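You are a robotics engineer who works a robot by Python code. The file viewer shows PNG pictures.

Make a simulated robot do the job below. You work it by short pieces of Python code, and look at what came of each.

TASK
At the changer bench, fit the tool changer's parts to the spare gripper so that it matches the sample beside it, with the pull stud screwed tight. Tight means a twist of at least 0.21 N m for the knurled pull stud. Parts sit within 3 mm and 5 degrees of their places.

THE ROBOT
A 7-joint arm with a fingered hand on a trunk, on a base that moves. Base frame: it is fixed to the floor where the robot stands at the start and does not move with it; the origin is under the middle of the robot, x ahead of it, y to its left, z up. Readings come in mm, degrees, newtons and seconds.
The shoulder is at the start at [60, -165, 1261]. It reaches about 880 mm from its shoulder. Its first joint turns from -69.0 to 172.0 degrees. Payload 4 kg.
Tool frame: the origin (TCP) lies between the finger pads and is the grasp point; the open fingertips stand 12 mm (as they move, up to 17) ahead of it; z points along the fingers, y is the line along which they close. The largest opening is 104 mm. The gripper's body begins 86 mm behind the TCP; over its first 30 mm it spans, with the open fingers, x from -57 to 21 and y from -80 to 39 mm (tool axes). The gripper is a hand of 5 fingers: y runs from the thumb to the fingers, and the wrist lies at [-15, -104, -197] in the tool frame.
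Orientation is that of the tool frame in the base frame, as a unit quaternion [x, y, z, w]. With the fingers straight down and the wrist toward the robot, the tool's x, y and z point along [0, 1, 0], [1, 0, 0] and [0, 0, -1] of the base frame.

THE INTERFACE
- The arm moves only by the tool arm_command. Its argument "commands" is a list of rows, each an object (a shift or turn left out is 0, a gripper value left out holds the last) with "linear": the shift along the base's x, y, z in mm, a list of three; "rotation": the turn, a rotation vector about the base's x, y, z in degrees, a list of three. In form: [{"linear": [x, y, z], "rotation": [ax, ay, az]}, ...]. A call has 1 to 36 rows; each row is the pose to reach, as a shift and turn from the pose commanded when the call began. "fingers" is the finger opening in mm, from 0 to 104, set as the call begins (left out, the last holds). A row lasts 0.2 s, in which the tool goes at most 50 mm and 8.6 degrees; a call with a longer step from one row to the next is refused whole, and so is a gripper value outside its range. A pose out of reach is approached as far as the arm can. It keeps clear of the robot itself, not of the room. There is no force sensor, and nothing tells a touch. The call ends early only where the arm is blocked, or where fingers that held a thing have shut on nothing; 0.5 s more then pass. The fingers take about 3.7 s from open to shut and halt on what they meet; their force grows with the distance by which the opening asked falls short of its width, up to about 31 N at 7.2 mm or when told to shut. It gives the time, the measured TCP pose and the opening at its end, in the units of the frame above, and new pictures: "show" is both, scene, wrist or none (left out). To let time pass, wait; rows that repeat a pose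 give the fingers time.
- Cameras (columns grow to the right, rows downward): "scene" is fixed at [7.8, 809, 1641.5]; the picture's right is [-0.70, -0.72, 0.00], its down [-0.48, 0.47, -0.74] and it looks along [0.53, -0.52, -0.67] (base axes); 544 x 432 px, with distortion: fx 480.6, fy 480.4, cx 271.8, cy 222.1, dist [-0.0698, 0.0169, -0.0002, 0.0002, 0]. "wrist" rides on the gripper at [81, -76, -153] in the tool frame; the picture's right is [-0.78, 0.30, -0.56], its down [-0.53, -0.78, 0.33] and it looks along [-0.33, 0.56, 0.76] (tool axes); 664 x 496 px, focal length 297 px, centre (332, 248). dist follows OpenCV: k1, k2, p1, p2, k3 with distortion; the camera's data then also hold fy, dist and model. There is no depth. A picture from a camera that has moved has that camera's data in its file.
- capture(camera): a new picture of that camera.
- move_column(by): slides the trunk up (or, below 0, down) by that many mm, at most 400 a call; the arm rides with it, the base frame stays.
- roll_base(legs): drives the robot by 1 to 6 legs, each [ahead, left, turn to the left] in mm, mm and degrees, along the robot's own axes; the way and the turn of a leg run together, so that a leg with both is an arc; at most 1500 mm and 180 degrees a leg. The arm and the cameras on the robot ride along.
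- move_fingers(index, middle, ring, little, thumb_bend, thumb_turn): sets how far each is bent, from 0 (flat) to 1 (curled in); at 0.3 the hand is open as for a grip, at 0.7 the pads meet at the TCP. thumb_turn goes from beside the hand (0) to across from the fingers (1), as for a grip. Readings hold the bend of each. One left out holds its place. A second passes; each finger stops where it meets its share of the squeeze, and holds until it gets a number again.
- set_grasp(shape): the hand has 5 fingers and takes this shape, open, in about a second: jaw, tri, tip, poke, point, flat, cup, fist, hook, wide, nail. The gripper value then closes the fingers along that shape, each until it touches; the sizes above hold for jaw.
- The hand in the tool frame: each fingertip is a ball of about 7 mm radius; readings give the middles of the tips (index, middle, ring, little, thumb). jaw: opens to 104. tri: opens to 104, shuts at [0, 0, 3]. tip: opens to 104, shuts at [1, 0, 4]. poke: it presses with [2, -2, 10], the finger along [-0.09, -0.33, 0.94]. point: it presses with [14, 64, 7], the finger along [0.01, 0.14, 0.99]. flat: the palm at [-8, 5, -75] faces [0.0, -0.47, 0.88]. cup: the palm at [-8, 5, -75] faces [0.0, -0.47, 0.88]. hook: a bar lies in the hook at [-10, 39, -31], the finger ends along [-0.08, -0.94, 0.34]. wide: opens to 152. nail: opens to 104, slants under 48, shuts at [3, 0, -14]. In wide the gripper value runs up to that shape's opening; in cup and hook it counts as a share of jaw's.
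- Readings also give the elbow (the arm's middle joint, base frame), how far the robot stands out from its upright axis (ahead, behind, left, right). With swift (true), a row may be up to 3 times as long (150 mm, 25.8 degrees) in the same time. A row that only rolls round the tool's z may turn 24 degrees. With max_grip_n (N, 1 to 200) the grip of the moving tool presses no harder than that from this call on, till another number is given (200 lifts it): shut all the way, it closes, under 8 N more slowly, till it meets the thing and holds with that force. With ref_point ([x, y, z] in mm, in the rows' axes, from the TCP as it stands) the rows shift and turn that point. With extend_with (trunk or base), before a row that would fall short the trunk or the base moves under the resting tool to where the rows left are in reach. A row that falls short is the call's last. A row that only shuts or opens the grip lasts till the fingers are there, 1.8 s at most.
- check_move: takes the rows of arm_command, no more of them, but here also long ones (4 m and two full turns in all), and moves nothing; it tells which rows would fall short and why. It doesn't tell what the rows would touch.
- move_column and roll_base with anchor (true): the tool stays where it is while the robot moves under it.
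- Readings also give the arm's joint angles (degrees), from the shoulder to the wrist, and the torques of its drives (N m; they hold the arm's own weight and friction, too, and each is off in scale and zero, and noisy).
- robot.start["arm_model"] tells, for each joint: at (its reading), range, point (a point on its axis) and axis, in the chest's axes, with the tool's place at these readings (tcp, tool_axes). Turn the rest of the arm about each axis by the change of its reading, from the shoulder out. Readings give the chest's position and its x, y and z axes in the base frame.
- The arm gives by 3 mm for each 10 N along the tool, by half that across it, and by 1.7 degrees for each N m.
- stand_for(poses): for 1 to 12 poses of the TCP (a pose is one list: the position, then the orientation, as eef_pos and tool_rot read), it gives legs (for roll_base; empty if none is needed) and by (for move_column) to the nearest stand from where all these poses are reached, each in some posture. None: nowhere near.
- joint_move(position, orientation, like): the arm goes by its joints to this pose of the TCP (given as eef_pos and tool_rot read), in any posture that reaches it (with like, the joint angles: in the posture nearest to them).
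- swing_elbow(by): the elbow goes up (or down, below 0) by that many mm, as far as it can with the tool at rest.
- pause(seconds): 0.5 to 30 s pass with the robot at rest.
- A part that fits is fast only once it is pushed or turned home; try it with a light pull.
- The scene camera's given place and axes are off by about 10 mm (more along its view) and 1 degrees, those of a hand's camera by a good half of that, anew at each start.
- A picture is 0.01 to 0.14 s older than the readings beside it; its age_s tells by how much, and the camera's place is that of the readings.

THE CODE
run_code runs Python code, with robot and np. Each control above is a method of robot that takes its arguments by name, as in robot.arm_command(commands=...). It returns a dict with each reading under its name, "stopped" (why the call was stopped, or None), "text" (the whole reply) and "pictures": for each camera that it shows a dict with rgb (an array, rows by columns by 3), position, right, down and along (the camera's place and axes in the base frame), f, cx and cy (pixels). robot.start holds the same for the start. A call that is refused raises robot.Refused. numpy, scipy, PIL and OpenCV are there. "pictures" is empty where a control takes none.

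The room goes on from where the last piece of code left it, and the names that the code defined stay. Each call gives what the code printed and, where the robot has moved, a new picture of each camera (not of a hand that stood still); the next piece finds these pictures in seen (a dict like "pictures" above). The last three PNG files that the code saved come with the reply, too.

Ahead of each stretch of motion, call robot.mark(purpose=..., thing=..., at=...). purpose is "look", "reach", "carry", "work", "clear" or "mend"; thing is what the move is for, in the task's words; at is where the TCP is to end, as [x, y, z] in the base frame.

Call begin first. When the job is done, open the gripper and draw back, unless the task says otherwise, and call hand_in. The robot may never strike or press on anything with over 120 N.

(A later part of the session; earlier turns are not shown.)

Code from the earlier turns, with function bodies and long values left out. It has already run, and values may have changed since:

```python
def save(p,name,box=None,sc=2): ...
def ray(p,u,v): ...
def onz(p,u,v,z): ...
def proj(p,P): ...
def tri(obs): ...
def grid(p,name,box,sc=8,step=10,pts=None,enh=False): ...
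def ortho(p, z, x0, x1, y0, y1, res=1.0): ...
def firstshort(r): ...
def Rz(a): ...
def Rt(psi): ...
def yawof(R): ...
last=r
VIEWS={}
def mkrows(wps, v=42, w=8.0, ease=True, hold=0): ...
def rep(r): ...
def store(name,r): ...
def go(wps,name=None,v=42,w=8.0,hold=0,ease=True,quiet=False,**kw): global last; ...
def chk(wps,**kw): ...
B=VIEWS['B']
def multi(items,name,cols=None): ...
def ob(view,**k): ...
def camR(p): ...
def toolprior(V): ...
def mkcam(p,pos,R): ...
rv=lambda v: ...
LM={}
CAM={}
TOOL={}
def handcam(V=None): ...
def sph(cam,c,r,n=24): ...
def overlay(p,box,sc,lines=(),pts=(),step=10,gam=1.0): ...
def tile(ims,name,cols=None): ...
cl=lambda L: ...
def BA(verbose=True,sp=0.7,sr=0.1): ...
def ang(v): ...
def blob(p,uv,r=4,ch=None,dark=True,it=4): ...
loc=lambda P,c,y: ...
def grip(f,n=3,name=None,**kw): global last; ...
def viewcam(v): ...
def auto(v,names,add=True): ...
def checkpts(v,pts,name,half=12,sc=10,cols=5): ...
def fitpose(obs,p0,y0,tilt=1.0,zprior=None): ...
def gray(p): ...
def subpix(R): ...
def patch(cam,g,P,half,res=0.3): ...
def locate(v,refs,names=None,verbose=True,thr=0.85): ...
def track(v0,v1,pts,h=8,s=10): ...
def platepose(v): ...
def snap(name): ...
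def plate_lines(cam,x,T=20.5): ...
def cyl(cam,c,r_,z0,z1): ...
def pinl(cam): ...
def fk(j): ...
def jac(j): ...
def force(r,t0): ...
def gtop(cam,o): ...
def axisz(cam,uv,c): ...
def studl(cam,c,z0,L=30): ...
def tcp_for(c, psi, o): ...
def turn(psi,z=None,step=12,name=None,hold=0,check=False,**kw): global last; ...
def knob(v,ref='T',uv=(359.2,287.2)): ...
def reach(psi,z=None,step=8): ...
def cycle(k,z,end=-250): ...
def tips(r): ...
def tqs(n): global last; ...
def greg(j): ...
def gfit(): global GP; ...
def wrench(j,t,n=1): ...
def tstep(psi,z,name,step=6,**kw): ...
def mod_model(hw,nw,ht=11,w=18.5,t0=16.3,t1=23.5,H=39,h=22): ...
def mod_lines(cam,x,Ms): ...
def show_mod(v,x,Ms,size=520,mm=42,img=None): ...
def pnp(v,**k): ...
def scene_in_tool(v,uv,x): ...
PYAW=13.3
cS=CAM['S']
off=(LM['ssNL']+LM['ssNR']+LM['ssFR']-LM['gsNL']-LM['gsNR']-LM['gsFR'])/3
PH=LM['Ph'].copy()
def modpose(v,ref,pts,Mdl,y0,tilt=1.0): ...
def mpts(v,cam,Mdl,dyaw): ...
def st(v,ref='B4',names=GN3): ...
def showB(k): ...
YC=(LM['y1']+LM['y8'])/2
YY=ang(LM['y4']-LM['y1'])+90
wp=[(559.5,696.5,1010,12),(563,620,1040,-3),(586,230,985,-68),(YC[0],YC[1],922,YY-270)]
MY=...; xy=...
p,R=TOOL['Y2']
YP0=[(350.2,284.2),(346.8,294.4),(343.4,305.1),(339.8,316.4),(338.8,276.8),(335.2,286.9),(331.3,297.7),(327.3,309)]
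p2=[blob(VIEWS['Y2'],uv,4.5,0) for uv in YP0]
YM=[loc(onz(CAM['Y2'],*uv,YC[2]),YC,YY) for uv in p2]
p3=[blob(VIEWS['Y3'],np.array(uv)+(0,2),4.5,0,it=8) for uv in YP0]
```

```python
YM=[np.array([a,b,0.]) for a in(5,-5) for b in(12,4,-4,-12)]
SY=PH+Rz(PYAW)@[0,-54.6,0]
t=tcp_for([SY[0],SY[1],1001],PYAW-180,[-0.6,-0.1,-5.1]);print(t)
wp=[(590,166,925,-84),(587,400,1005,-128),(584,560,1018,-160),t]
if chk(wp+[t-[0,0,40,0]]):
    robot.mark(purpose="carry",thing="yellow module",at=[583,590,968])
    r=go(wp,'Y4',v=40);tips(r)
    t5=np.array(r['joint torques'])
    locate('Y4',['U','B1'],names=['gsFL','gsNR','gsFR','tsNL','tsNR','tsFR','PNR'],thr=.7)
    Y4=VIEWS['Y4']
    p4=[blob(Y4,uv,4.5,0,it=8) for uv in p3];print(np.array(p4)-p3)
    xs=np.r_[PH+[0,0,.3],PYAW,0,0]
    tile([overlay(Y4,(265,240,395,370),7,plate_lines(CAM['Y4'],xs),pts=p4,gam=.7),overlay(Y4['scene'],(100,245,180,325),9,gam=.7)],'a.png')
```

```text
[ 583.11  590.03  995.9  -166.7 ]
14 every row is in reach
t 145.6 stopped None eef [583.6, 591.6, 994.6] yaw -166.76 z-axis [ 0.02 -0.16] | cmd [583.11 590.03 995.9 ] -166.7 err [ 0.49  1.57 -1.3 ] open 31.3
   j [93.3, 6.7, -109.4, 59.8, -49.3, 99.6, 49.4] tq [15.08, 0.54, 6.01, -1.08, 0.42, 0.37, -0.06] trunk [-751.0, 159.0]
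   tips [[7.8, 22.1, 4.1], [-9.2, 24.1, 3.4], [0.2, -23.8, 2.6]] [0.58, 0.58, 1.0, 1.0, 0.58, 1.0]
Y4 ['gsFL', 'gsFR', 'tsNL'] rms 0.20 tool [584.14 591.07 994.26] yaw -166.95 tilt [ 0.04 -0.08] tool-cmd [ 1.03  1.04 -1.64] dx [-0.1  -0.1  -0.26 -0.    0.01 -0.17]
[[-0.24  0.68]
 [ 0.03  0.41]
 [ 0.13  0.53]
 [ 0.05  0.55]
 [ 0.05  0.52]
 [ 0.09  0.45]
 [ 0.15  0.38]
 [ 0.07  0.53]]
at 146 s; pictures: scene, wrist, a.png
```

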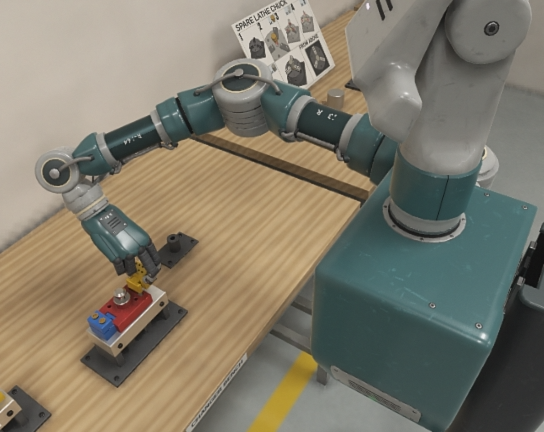

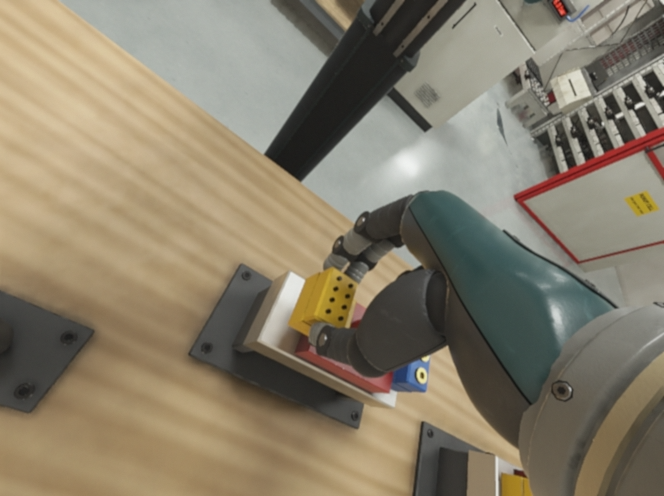

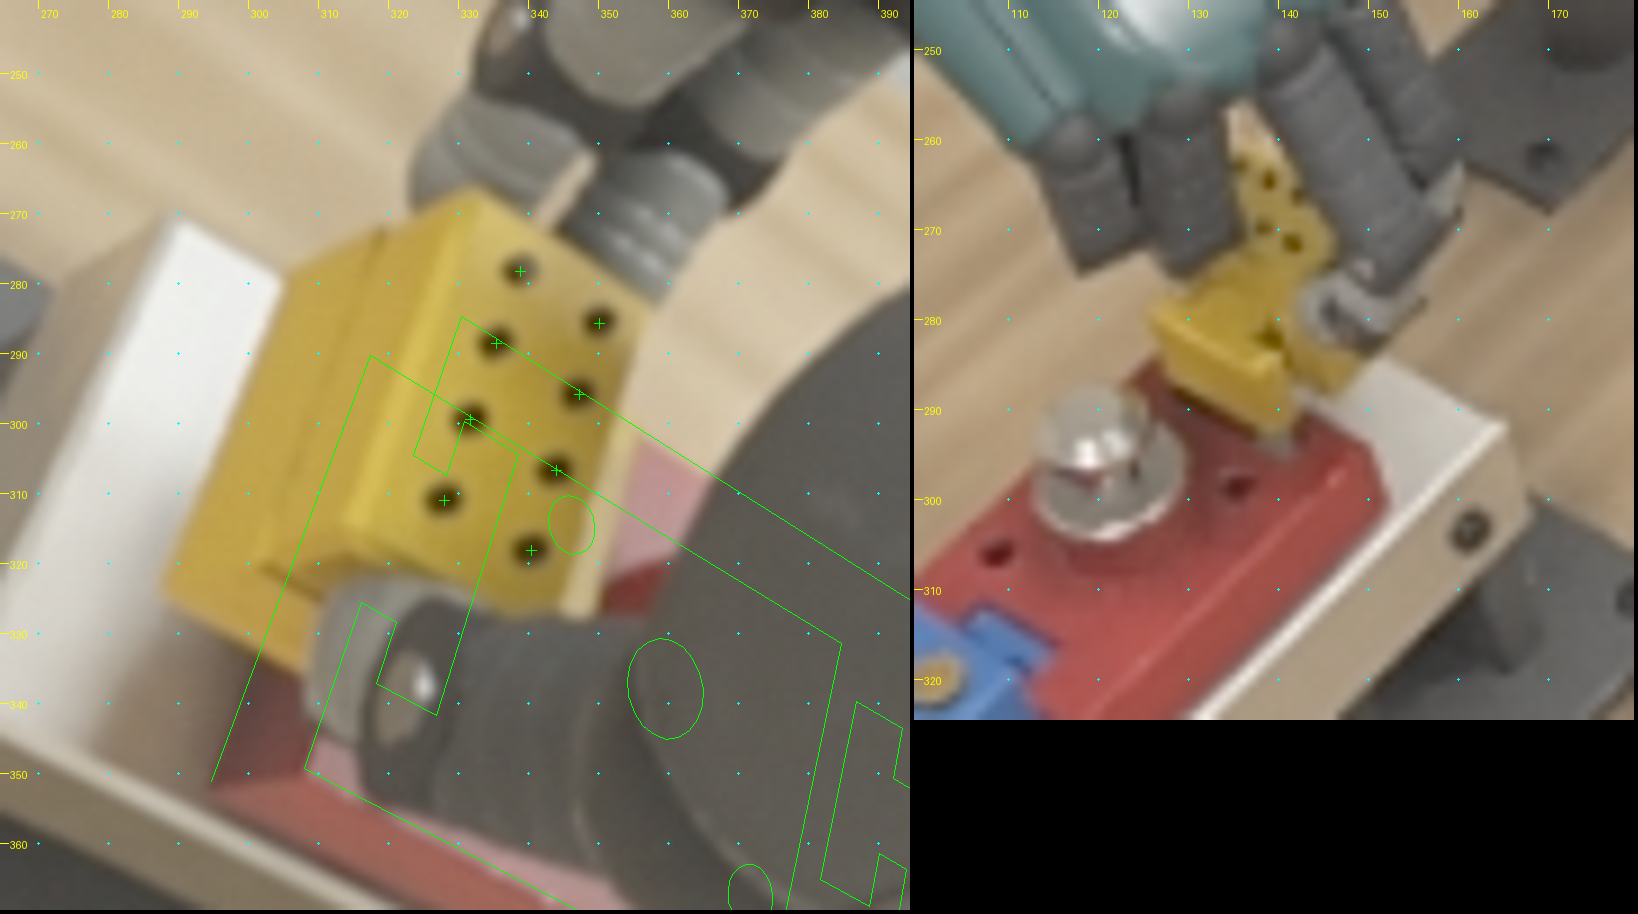

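```python
nm=['gsFL','gsNR','gsFR','tsNL','tsFL','ssNR','gNR','gFR','PFR']
checkpts('Y4',[proj(CAM['Y4'],LM[n])[0] for n in nm],'b.png',half=16,sc=9,cols=5)
```

```text
at 146 s; pictures: b.png
```

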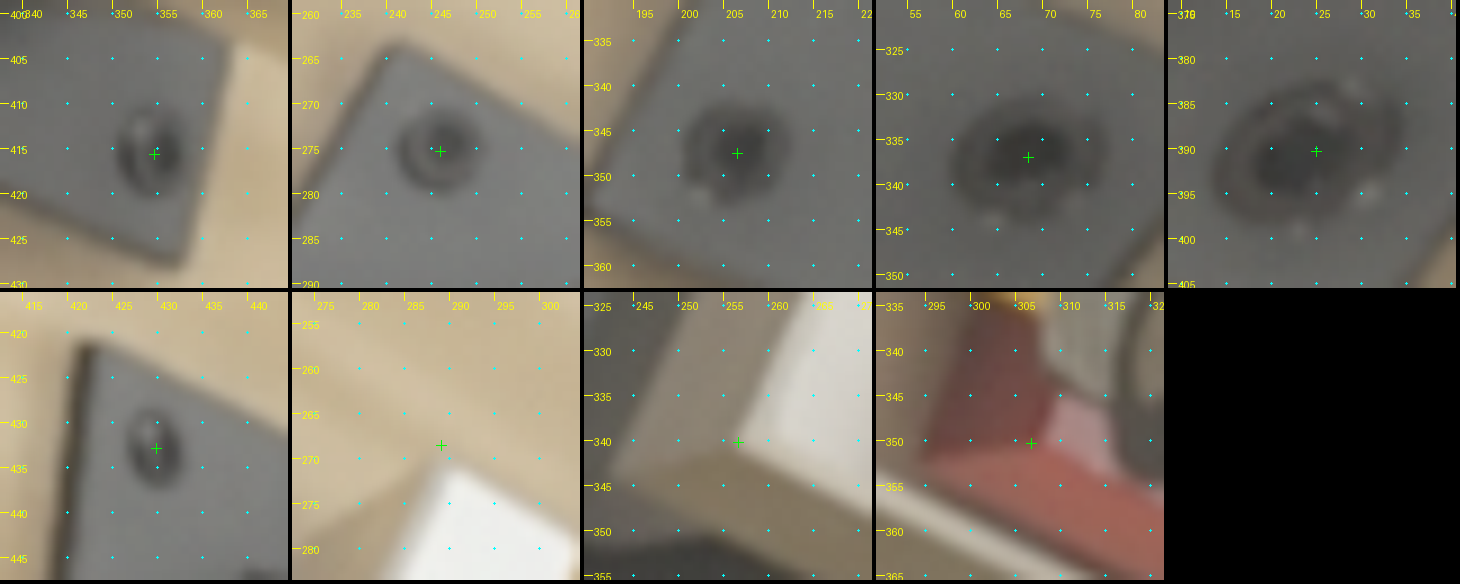

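```python
pnp('Y4',gsFL=(354.2,415.3),gsNR=(245.7,275.2),gsFR=(206.5,347.4),tsNL=(68.4,337.5),tsFL=(24.2,390.8),ssNR=(429.6,432.8),gFR=(256.2,340.3),PFR=(307.5,350.3))
c=CAM['Y4'];p,R=TOOL['Y4']
# same corner features as measured when the module stood on the bench
cA_=loc(onz(CAM['Y2'],305.2,276.8,YC[2]-39),YC,YY);cB_=loc(onz(CAM['Y2'],286.8,322.5,YC[2]-39),YC,YY);print(cA_,cB_)
oW=[(c,m,uv) for m,uv in zip(YM,p4)]+[(c,cA_,(305.2,278.6)),(c,cB_,(287.2,324.5))]
x=fitpose(oW,p+[0,0,5],103,tilt=.5,zprior=(p[2]+5.1,.4));print(loc(x[:3],PH,PYAW),'in tool',R.T@(x[:3]-p))
INH=R.T@(x[:3]-p)
xm=np.r_[x[:3]-[0,0,1.3],x[3:]]
tile([overlay(Y4['scene'],(115,252,165,305),16,mod_lines(cS,xm,MY)+plate_lines(cS,xs)[:1],pts=proj(cS,np.array([x[:3]+Rz(x[3])@m for m in YM])),gam=.7)],'a.png')
```

```text
Y4 res [ 0.3  0.3  0.1  0.1 -0.2  0.3 -0.4 -0.4  0.3 -0.2  0.  -0.1  0.3  0.  -0.8  0.1] tool [584.1  591.08 994.25] yaw -167.00 tool-cmd [ 0.99  1.05 -1.65]
[-12.13  19.19 -39.  ] [-11.58 -18.85 -39.  ]
pose [584.39 591.76 999.27 103.43   0.14   0.25] sd [0.23 0.16 0.35 0.35 0.25 0.26] res [ 0.2 -0.1 -0.1  0.2 -0.1  0.   0.  -0.1  0.1 -0.  -0.1  0.1  0.1  0.   0.  -0.1 -0.1 -0.1 -0.1  0.1  0.1  0.2 -0.1]
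[  1.55 -53.81  43.76] in tool [-0.59 -0.44 -5.02]
at 146 s; pictures: a.png
```

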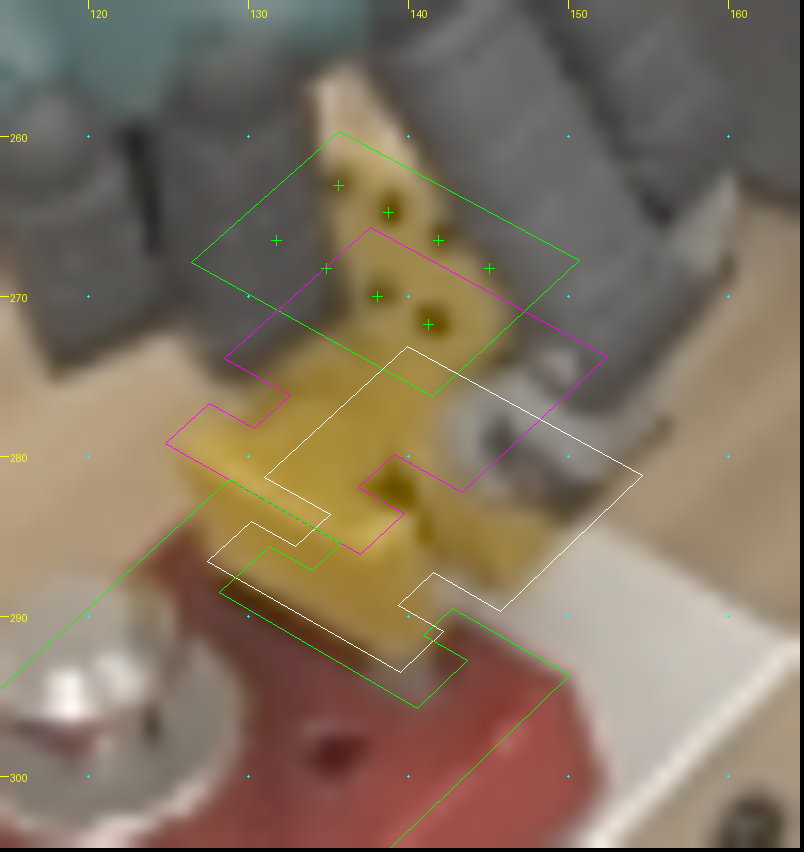

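```python
YN=['gsFL','gsNR','gsFR','tsNL','tsFL','ssNR']
def stY(v):
    locate(v,['Y4'],names=YN,thr=.75);p,R=TOOL[v]
    pp=[blob(VIEWS[v],uv,4.5,0,it=8) for uv in p4];print('in-hand',(np.array(pp)-p4).mean(0),'rigid',loc(p+R@INH,PH,PYAW),'F on hand',force(last,t5))
    tile([overlay(VIEWS[v],(275,250,375,360),7,pts=p4,gam=.7),overlay(VIEWS[v]['scene'],(110,255,170,315),13,gam=.7)],'a.png')
r=go([(582.1,589.1,994.3,-166.7),(582.1,589.1,986.5,-166.7)],'Y5',v=2.0,ease=False)
stY('Y5')
```

```text
t 147.0 stopped None eef [584.2, 590.3, 987.2] yaw -166.68 z-axis [0.32 0.04] | cmd [582.1 589.1 986.5] -166.7 err [2.1 1.2 0.7] open 30.7
   j [92.7, 6.8, -109.6, 60.0, -49.8, 98.8, 49.1] tq [14.32, -0.18, 5.43, -0.67, 0.45, 0.37, 0.02] trunk [-751.0, 159.0]
Y5 ['gsFL', 'gsNR', 'gsFR', 'tsNL', 'ssNR'] rms 0.07 tool [583.16 590.75 986.43] yaw -166.86 tilt [0.19 0.15] tool-cmd [ 1.06  1.65 -0.07] dx [-0.65  0.57 -0.8   0.04  0.03 -0.19]
in-hand [-0.   -0.01] rigid [  0.53 -53.93  35.94] F on hand [ 1.17 -0.21  1.47]
at 147 s; pictures: scene, wrist, a.png
```

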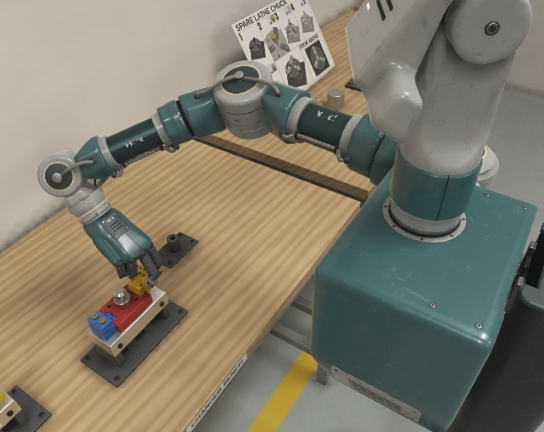

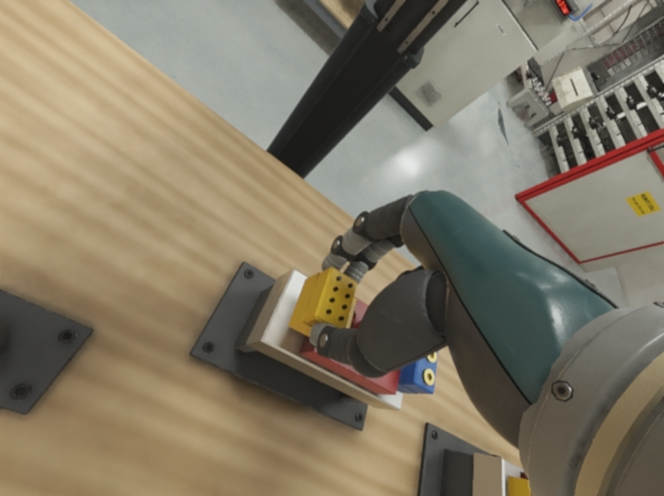

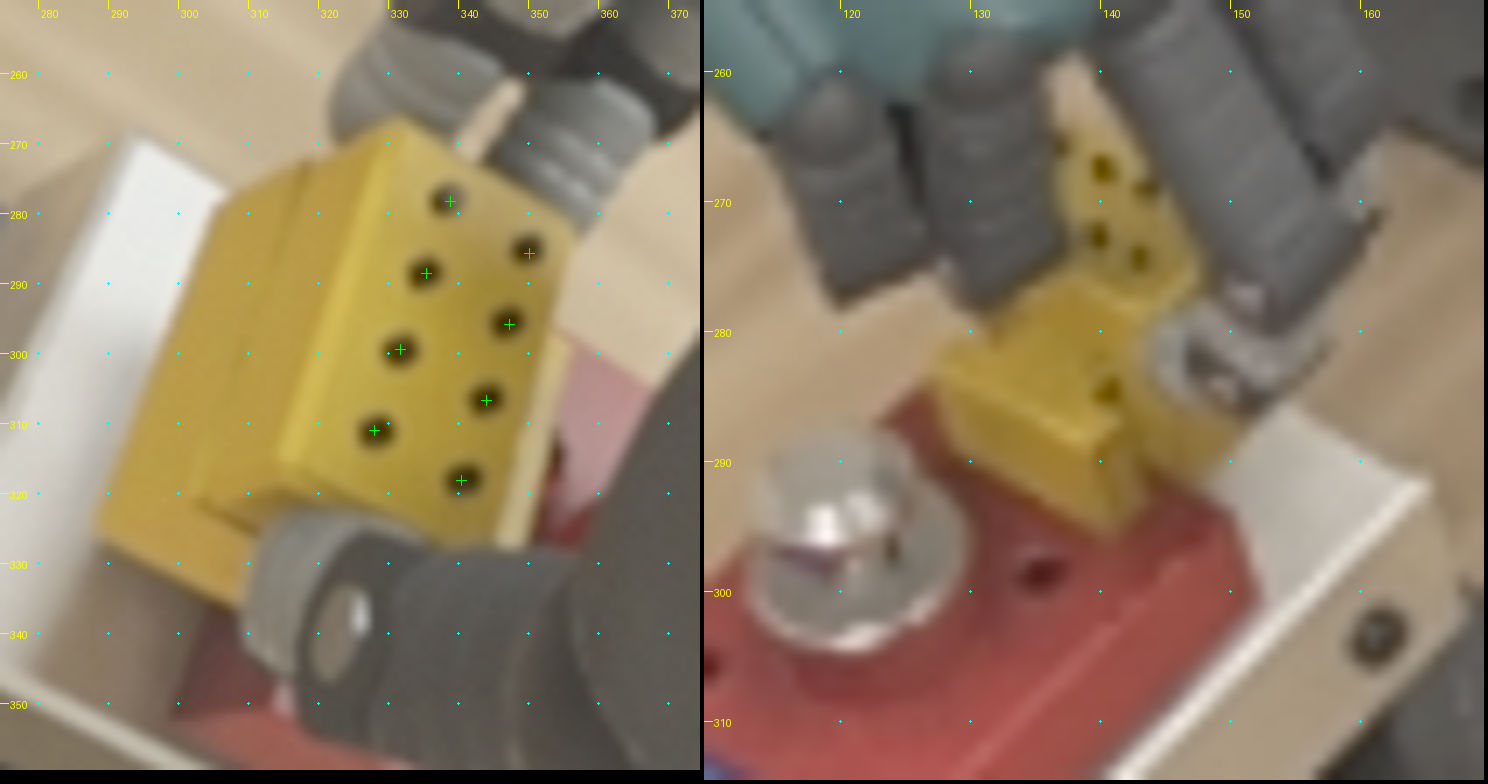

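```python
robot.mark(purpose="work",thing="yellow module",at=[583,590,968])
r=go((582.0,588.8,957,-166.7),'Y6',v=3.0,ease=False,fingers=22,max_grip_n=200);tips(r)
stY('Y6')
```

```text
t 149.5 stopped None eef [582.0, 590.5, 967.3] yaw -166.60 z-axis [0.3 0.2] | cmd [582.  588.8 957. ] -166.7 err [ 0.   1.7 10.3] open 29.7
   j [90.5, 6.2, -110.2, 58.3, -51.0, 97.7, 47.7] tq [7.27, -0.35, 0.84, -0.64, -0.61, -0.89, -0.33] trunk [-751.0, 159.0]
   tips [[9.5, 21.4, 3.9], [-9.0, 22.5, 3.4], [0.4, -23.6, 3.4]] [0.59, 0.59, 1.0, 1.0, 0.56, 1.0]
Y6 ['gsFL', 'gsNR', 'gsFR', 'tsNL', 'ssNR'] rms 0.08 tool [582.31 590.17 966.53] yaw -166.81 tilt [0.2  0.28] tool-cmd [0.31 1.37 9.53] dx [ 0.01 -0.14 -0.44  0.01  0.01 -0.23]
in-hand [1.15 0.39] rigid [ -0.43 -54.3   16.04] F on hand [ 0.29 -0.18 18.21]
at 149 s; pictures: scene, wrist, a.png
```

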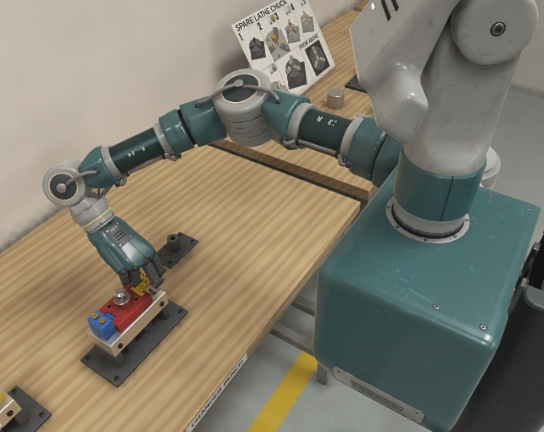

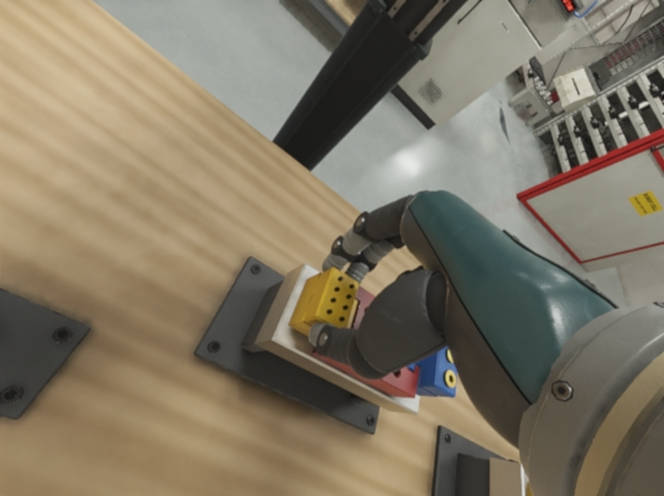

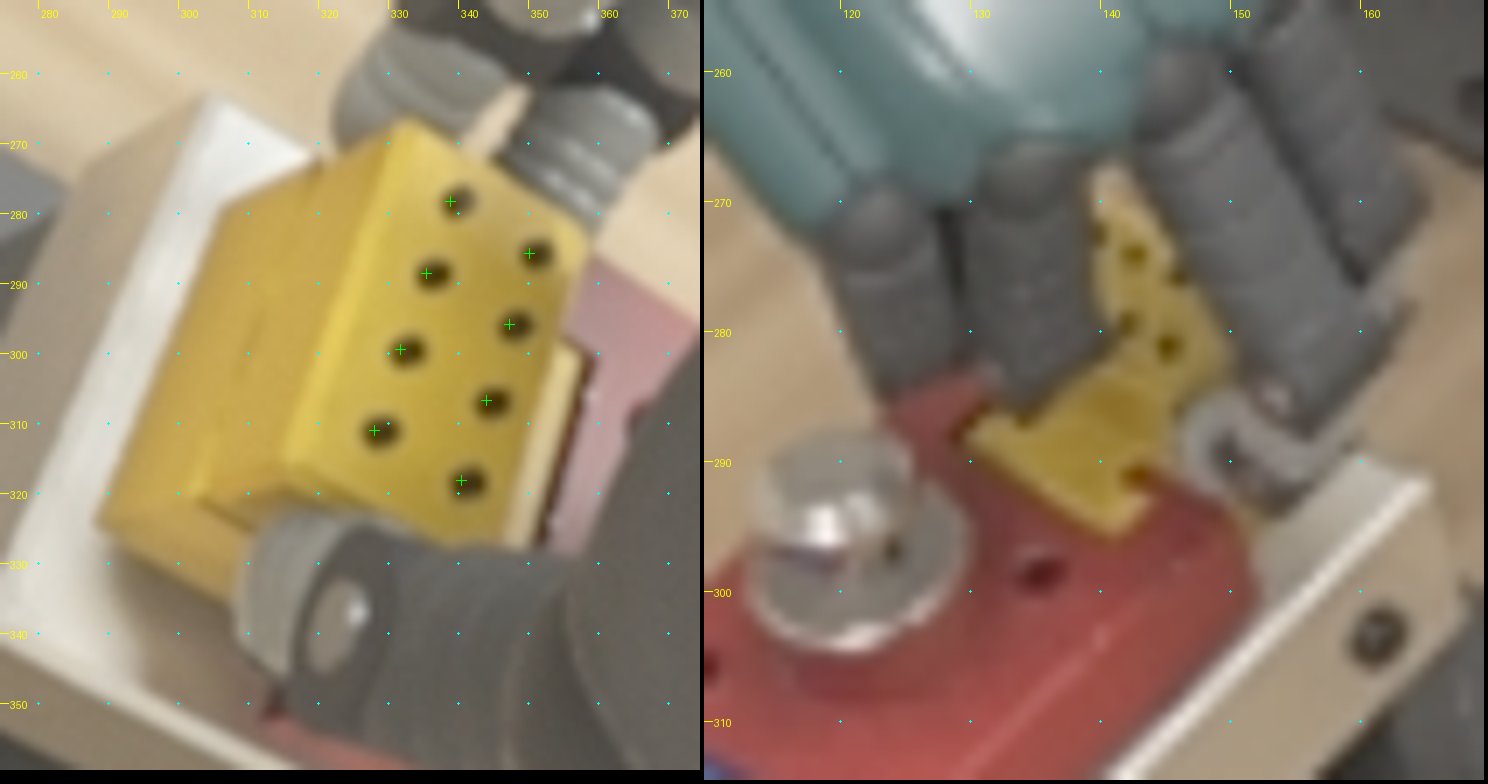

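```python
wp=[(582.3,589.5,1012,-166.7),(590,530,1090,-180)]
if chk(wp):
    robot.mark(purpose="clear",thing="yellow module",at=[590,530,1090])
    r=go((582.1,589.2,966,-166.7),v=6,ease=False)
    r=grip(56,1)
    r=go(wp,'FIN',v=30,fingers=90)
    locate('FIN',['Y4'],names=YN,thr=.7)
    FN=VIEWS['FIN'];u,v=proj(CAM['FIN'],PH)[0].astype(int)
    tile([overlay(FN,(u-90,v-80,u+90,min(496,v+80)),5,gam=.8),overlay(FN['scene'],(75,260,175,360),8,gam=.8)],'a.png')
```

```text
5 every row is in reach
t 150.2 stopped None eef [581.4, 590.7, 967.9] yaw -166.60 z-axis [0.23 0.11] | cmd [582.1 589.2 966. ] -166.7 err [-0.7  1.5  1.9] open 29.2
   j [90.7, 6.3, -110.1, 58.8, -50.9, 97.8, 48.1] tq [13.03, 0.51, 4.37, -1.06, 0.03, 0.13, -0.04] trunk [-751.0, 159.0]
t 151.9 stopped None eef [582.3, 588.9, 966.4] yaw -166.60 z-axis [0.32 0.04] | cmd [582.1 589.2 966. ] -166.7 err [ 0.2 -0.3  0.4] open 55.9
   j [90.7, 6.5, -110.2, 59.2, -51.1, 97.5, 48.2] tq [14.66, 0.07, 5.4, -0.92, 0.44, 0.4, -0.02] trunk [-751.0, 159.0]
   tips [[9.3, 33.8, 3.9], [-7.9, 35.4, 4.8], [0.0, -37.4, 3.0]] [0.49, 0.49, 0.96, 0.96, 0.48, 1.0]
t 153.6 stopped None eef [591.5, 530.3, 1090.2] yaw 180.00 z-axis [0.08 0.24] | cmd [ 590.  530. 1090.] -180.0 err [1.5 0.3 0.2] open 89.2
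   j [102.2, 20.7, -105.3, 71.6, -43.3, 100.9, 62.8] tq [14.28, 0.06, 6.23, -1.54, 0.48, 0.34, -0.06] trunk [-751.0, 159.0]
FIN ['gsFL', 'gsNR', 'gsFR', 'tsNL', 'tsFL', 'ssNR'] rms 0.23 tool [ 590.92  531.04 1088.76] yaw 179.78 tilt [0.12 0.3 ] tool-cmd [ 0.92  1.04 -1.24] dx [-0.75  0.08 -1.23  0.02  0.06 -0.18]
at 154 s; pictures: scene, wrist, a.png
```

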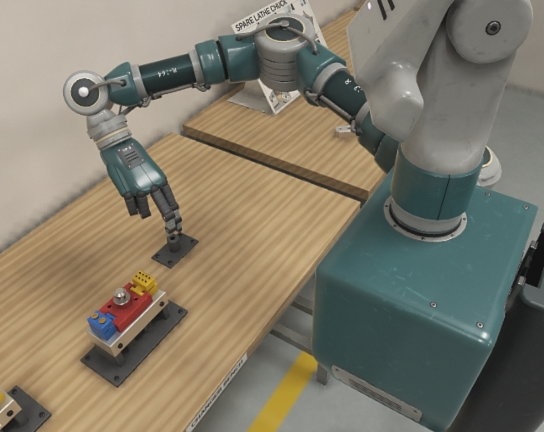

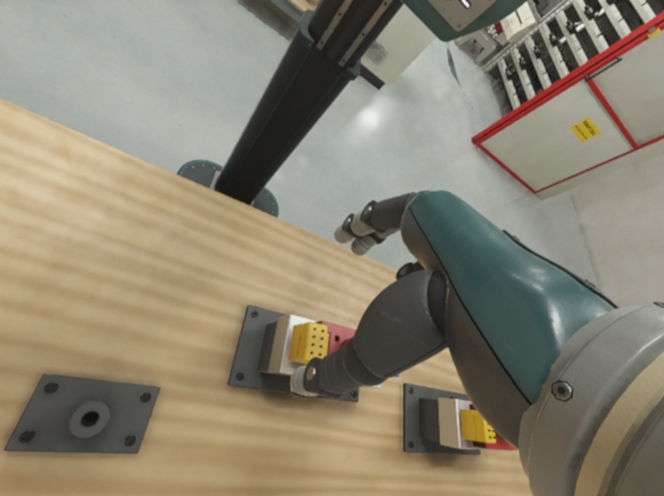

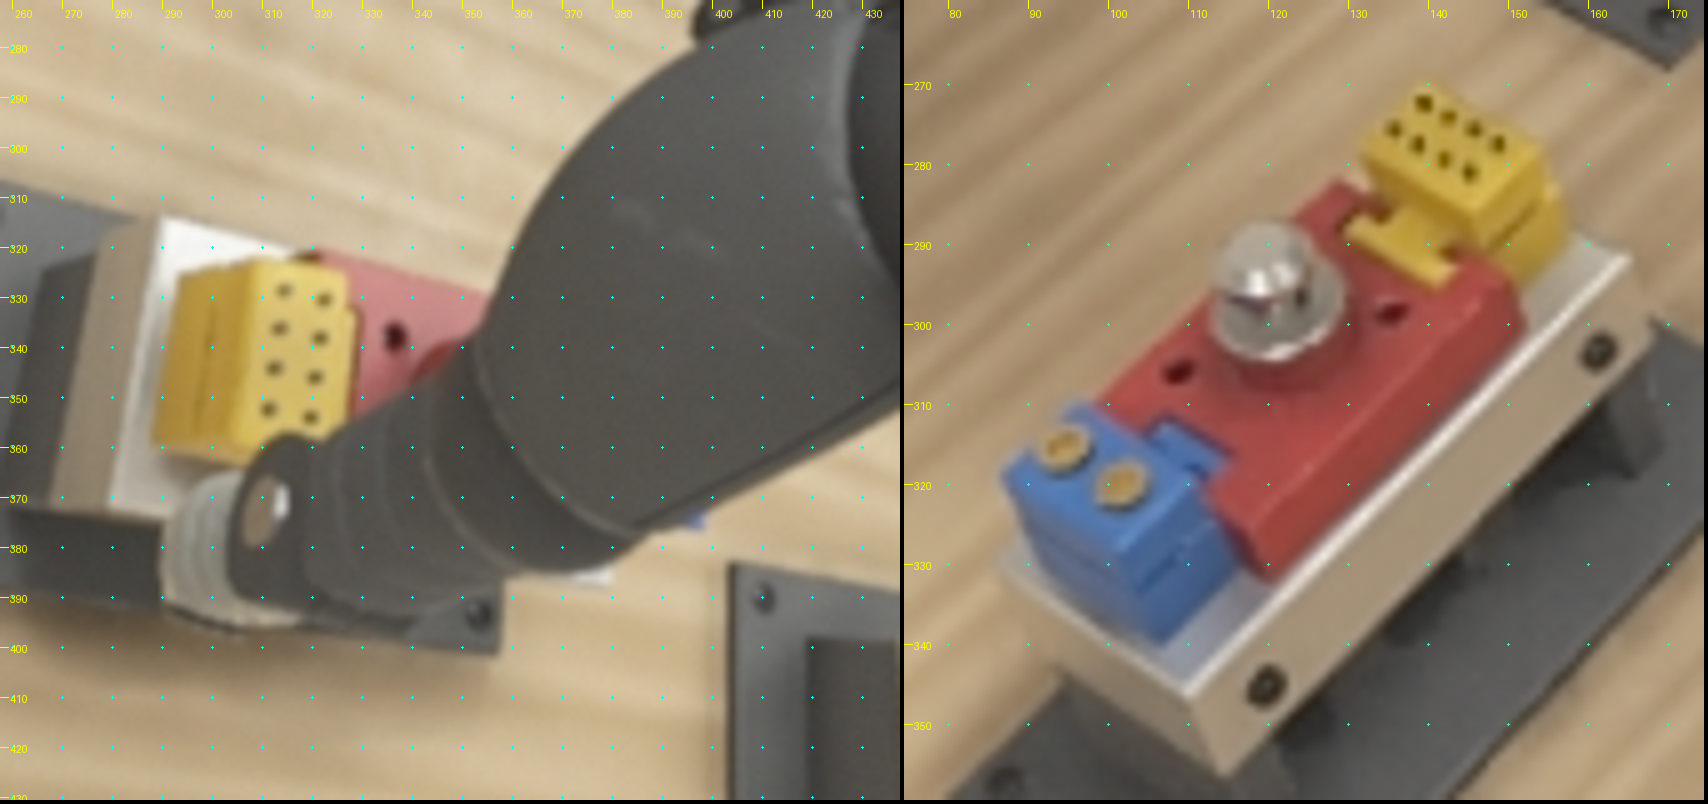

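```python
cF=CAM['FIN'];SF=FN['scene']
pairs=[((322.4,330.3),(145.2,281),'sy1'),((319.7,354),(135.8,275.5),'sy4'),((314.4,328.6),(148.7,277.4),'sy5'),((311.3,352.3),(139.5,272.3),'sy8')]
for a,b,n in pairs:
    X,e=tri([(cF,*blob(FN,a,3,0)),(cS,*blob(SF,b,1.8,0))]);print('yellow minus sample',n,X-(LM[n]-off),e)
X,e=tri([(cF,*blob(FN,(336.5,338),5,0)),(cS,*blob(SF,(135.3,298.6),3,0))]);print('plate dowel hole minus sample',X-(LM['sd2']-off),e)
X,e=tri([(CAM['Y5'],429.3,376.7),(cS,94.4,315.3)]);print('blue far port',loc(X,PH,PYAW),e,'sample',loc(onz(CAM['B'],311,181.8,974.7)-off,PH,PYAW))
print('blue ports in scene',[loc(onz(cS,*uv,974.5),PH,PYAW) for uv in((94.4,315.3),(101.7,319.9))])
tile([overlay(VIEWS['Y5'],(395,335,450,400),8,pts=[(429.3,376.7)]),overlay(VIEWS['B4'],(0,0,75,85),7,studl(CAM['B4'],PH+off,955.6)[:2]),overlay(SF,(105,278,140,315),15,studl(cS,PH,955.6)[:4])],'a.png')
```

```text
yellow minus sample sy1 [ 0.39  0.03 -1.32] [0.16, 0.16]
yellow minus sample sy4 [ 0.34 -0.03 -1.05] [0.1, 0.1]
yellow minus sample sy5 [ 0.64  0.19 -1.39] [0.04, 0.04]
yellow minus sample sy8 [ 0.47  0.37 -1.54] [0.1, 0.1]
plate dowel hole minus sample [ 0.59  2.   -3.15] [0.2, 0.2]
blue far port [ 8.79 55.69 19.08] [0.37, 0.37] sample [ 8.77 54.67 19.7 ]
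blue ports in scene [array([ 8.49, 55.49, 18.99]), array([-9.75, 55.28, 18.99])]
at 154 s; pictures: a.png
```

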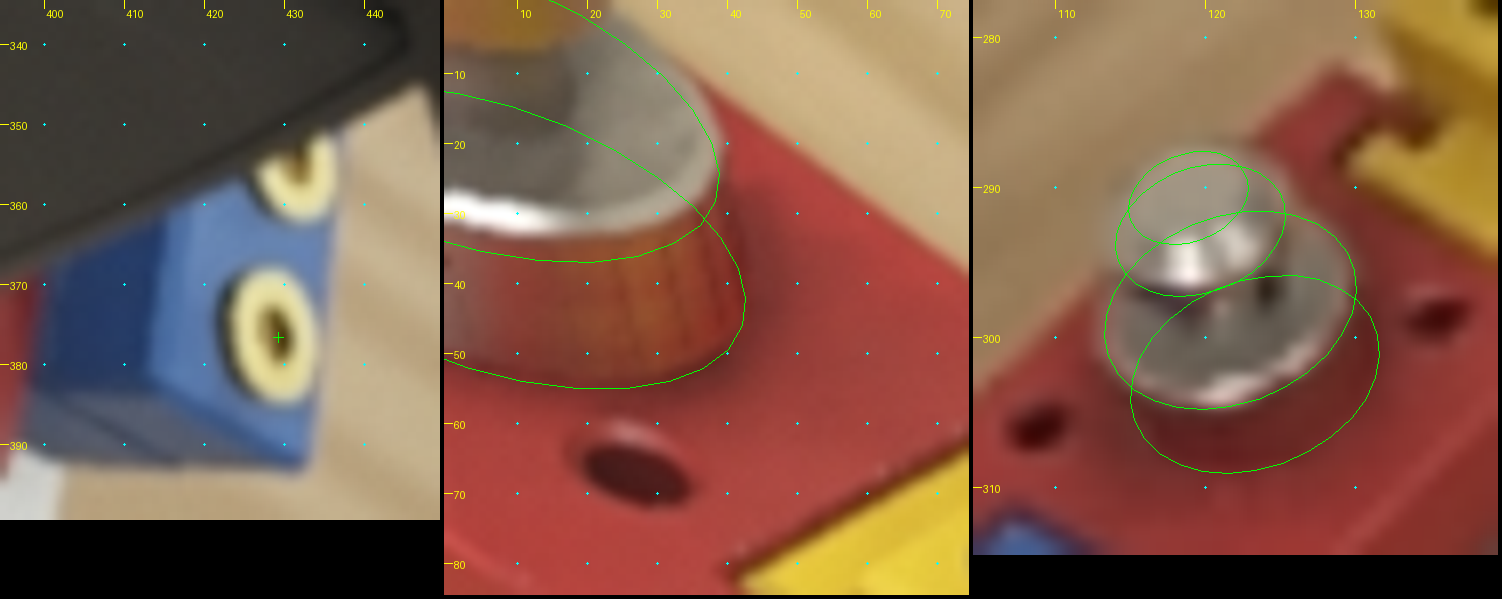

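```python
xs=np.r_[PH+off+[0,0,.3],PYAW,0,0];x0=np.r_[PH+[0,0,.3],PYAW,0,0]
tile([overlay(VIEWS['B4'],(0,0,110,135),5,plate_lines(CAM['B4'],xs,22),gam=.8),overlay(B,(262,185,330,270),8,plate_lines(CAM['B'],xs,22),gam=.8),overlay(SF,(90,275,160,340),8,plate_lines(cS,x0,22),gam=.8)],'a.png')
```

```text
at 154 s; pictures: a.png
```

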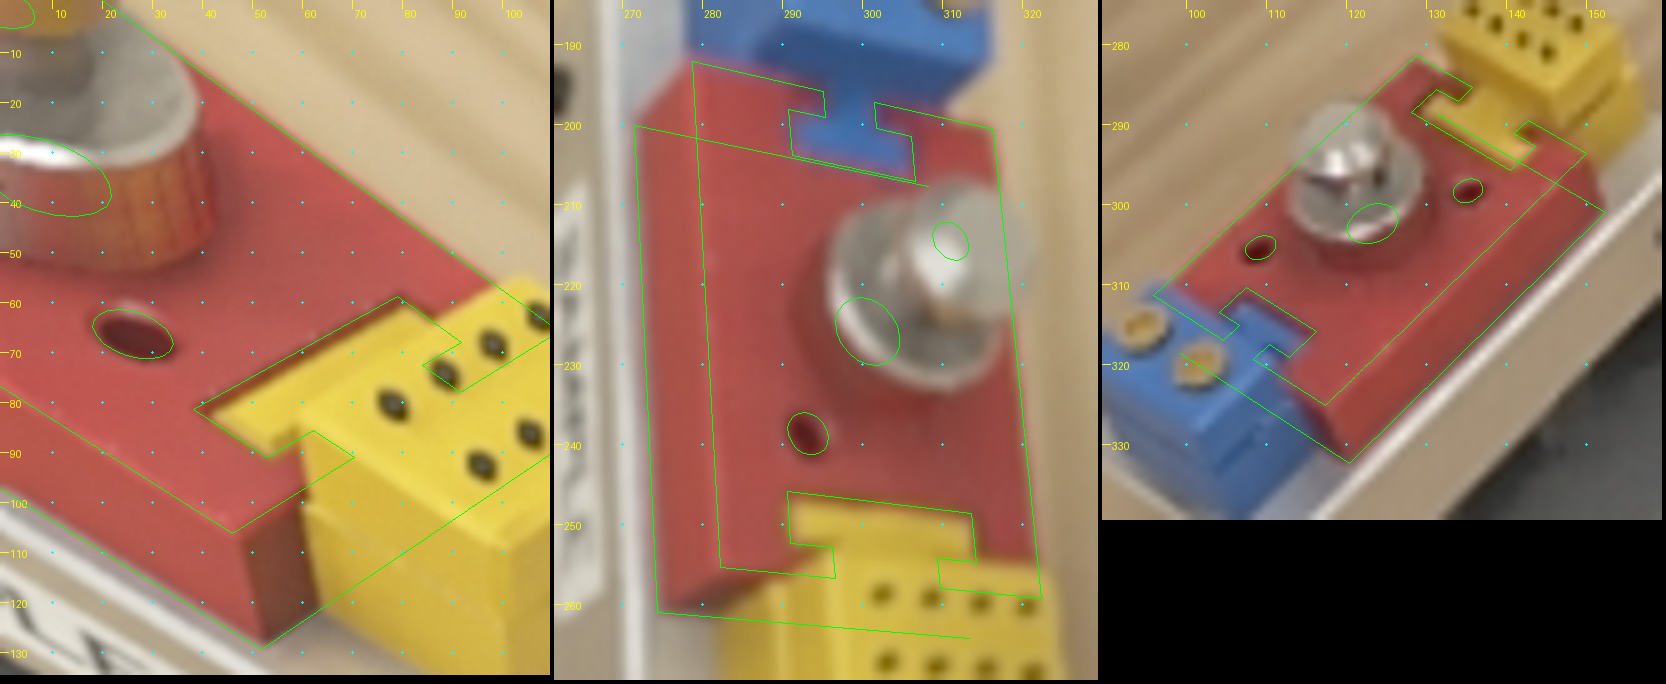

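Request:
hand_in()

```text
Handed in.
```

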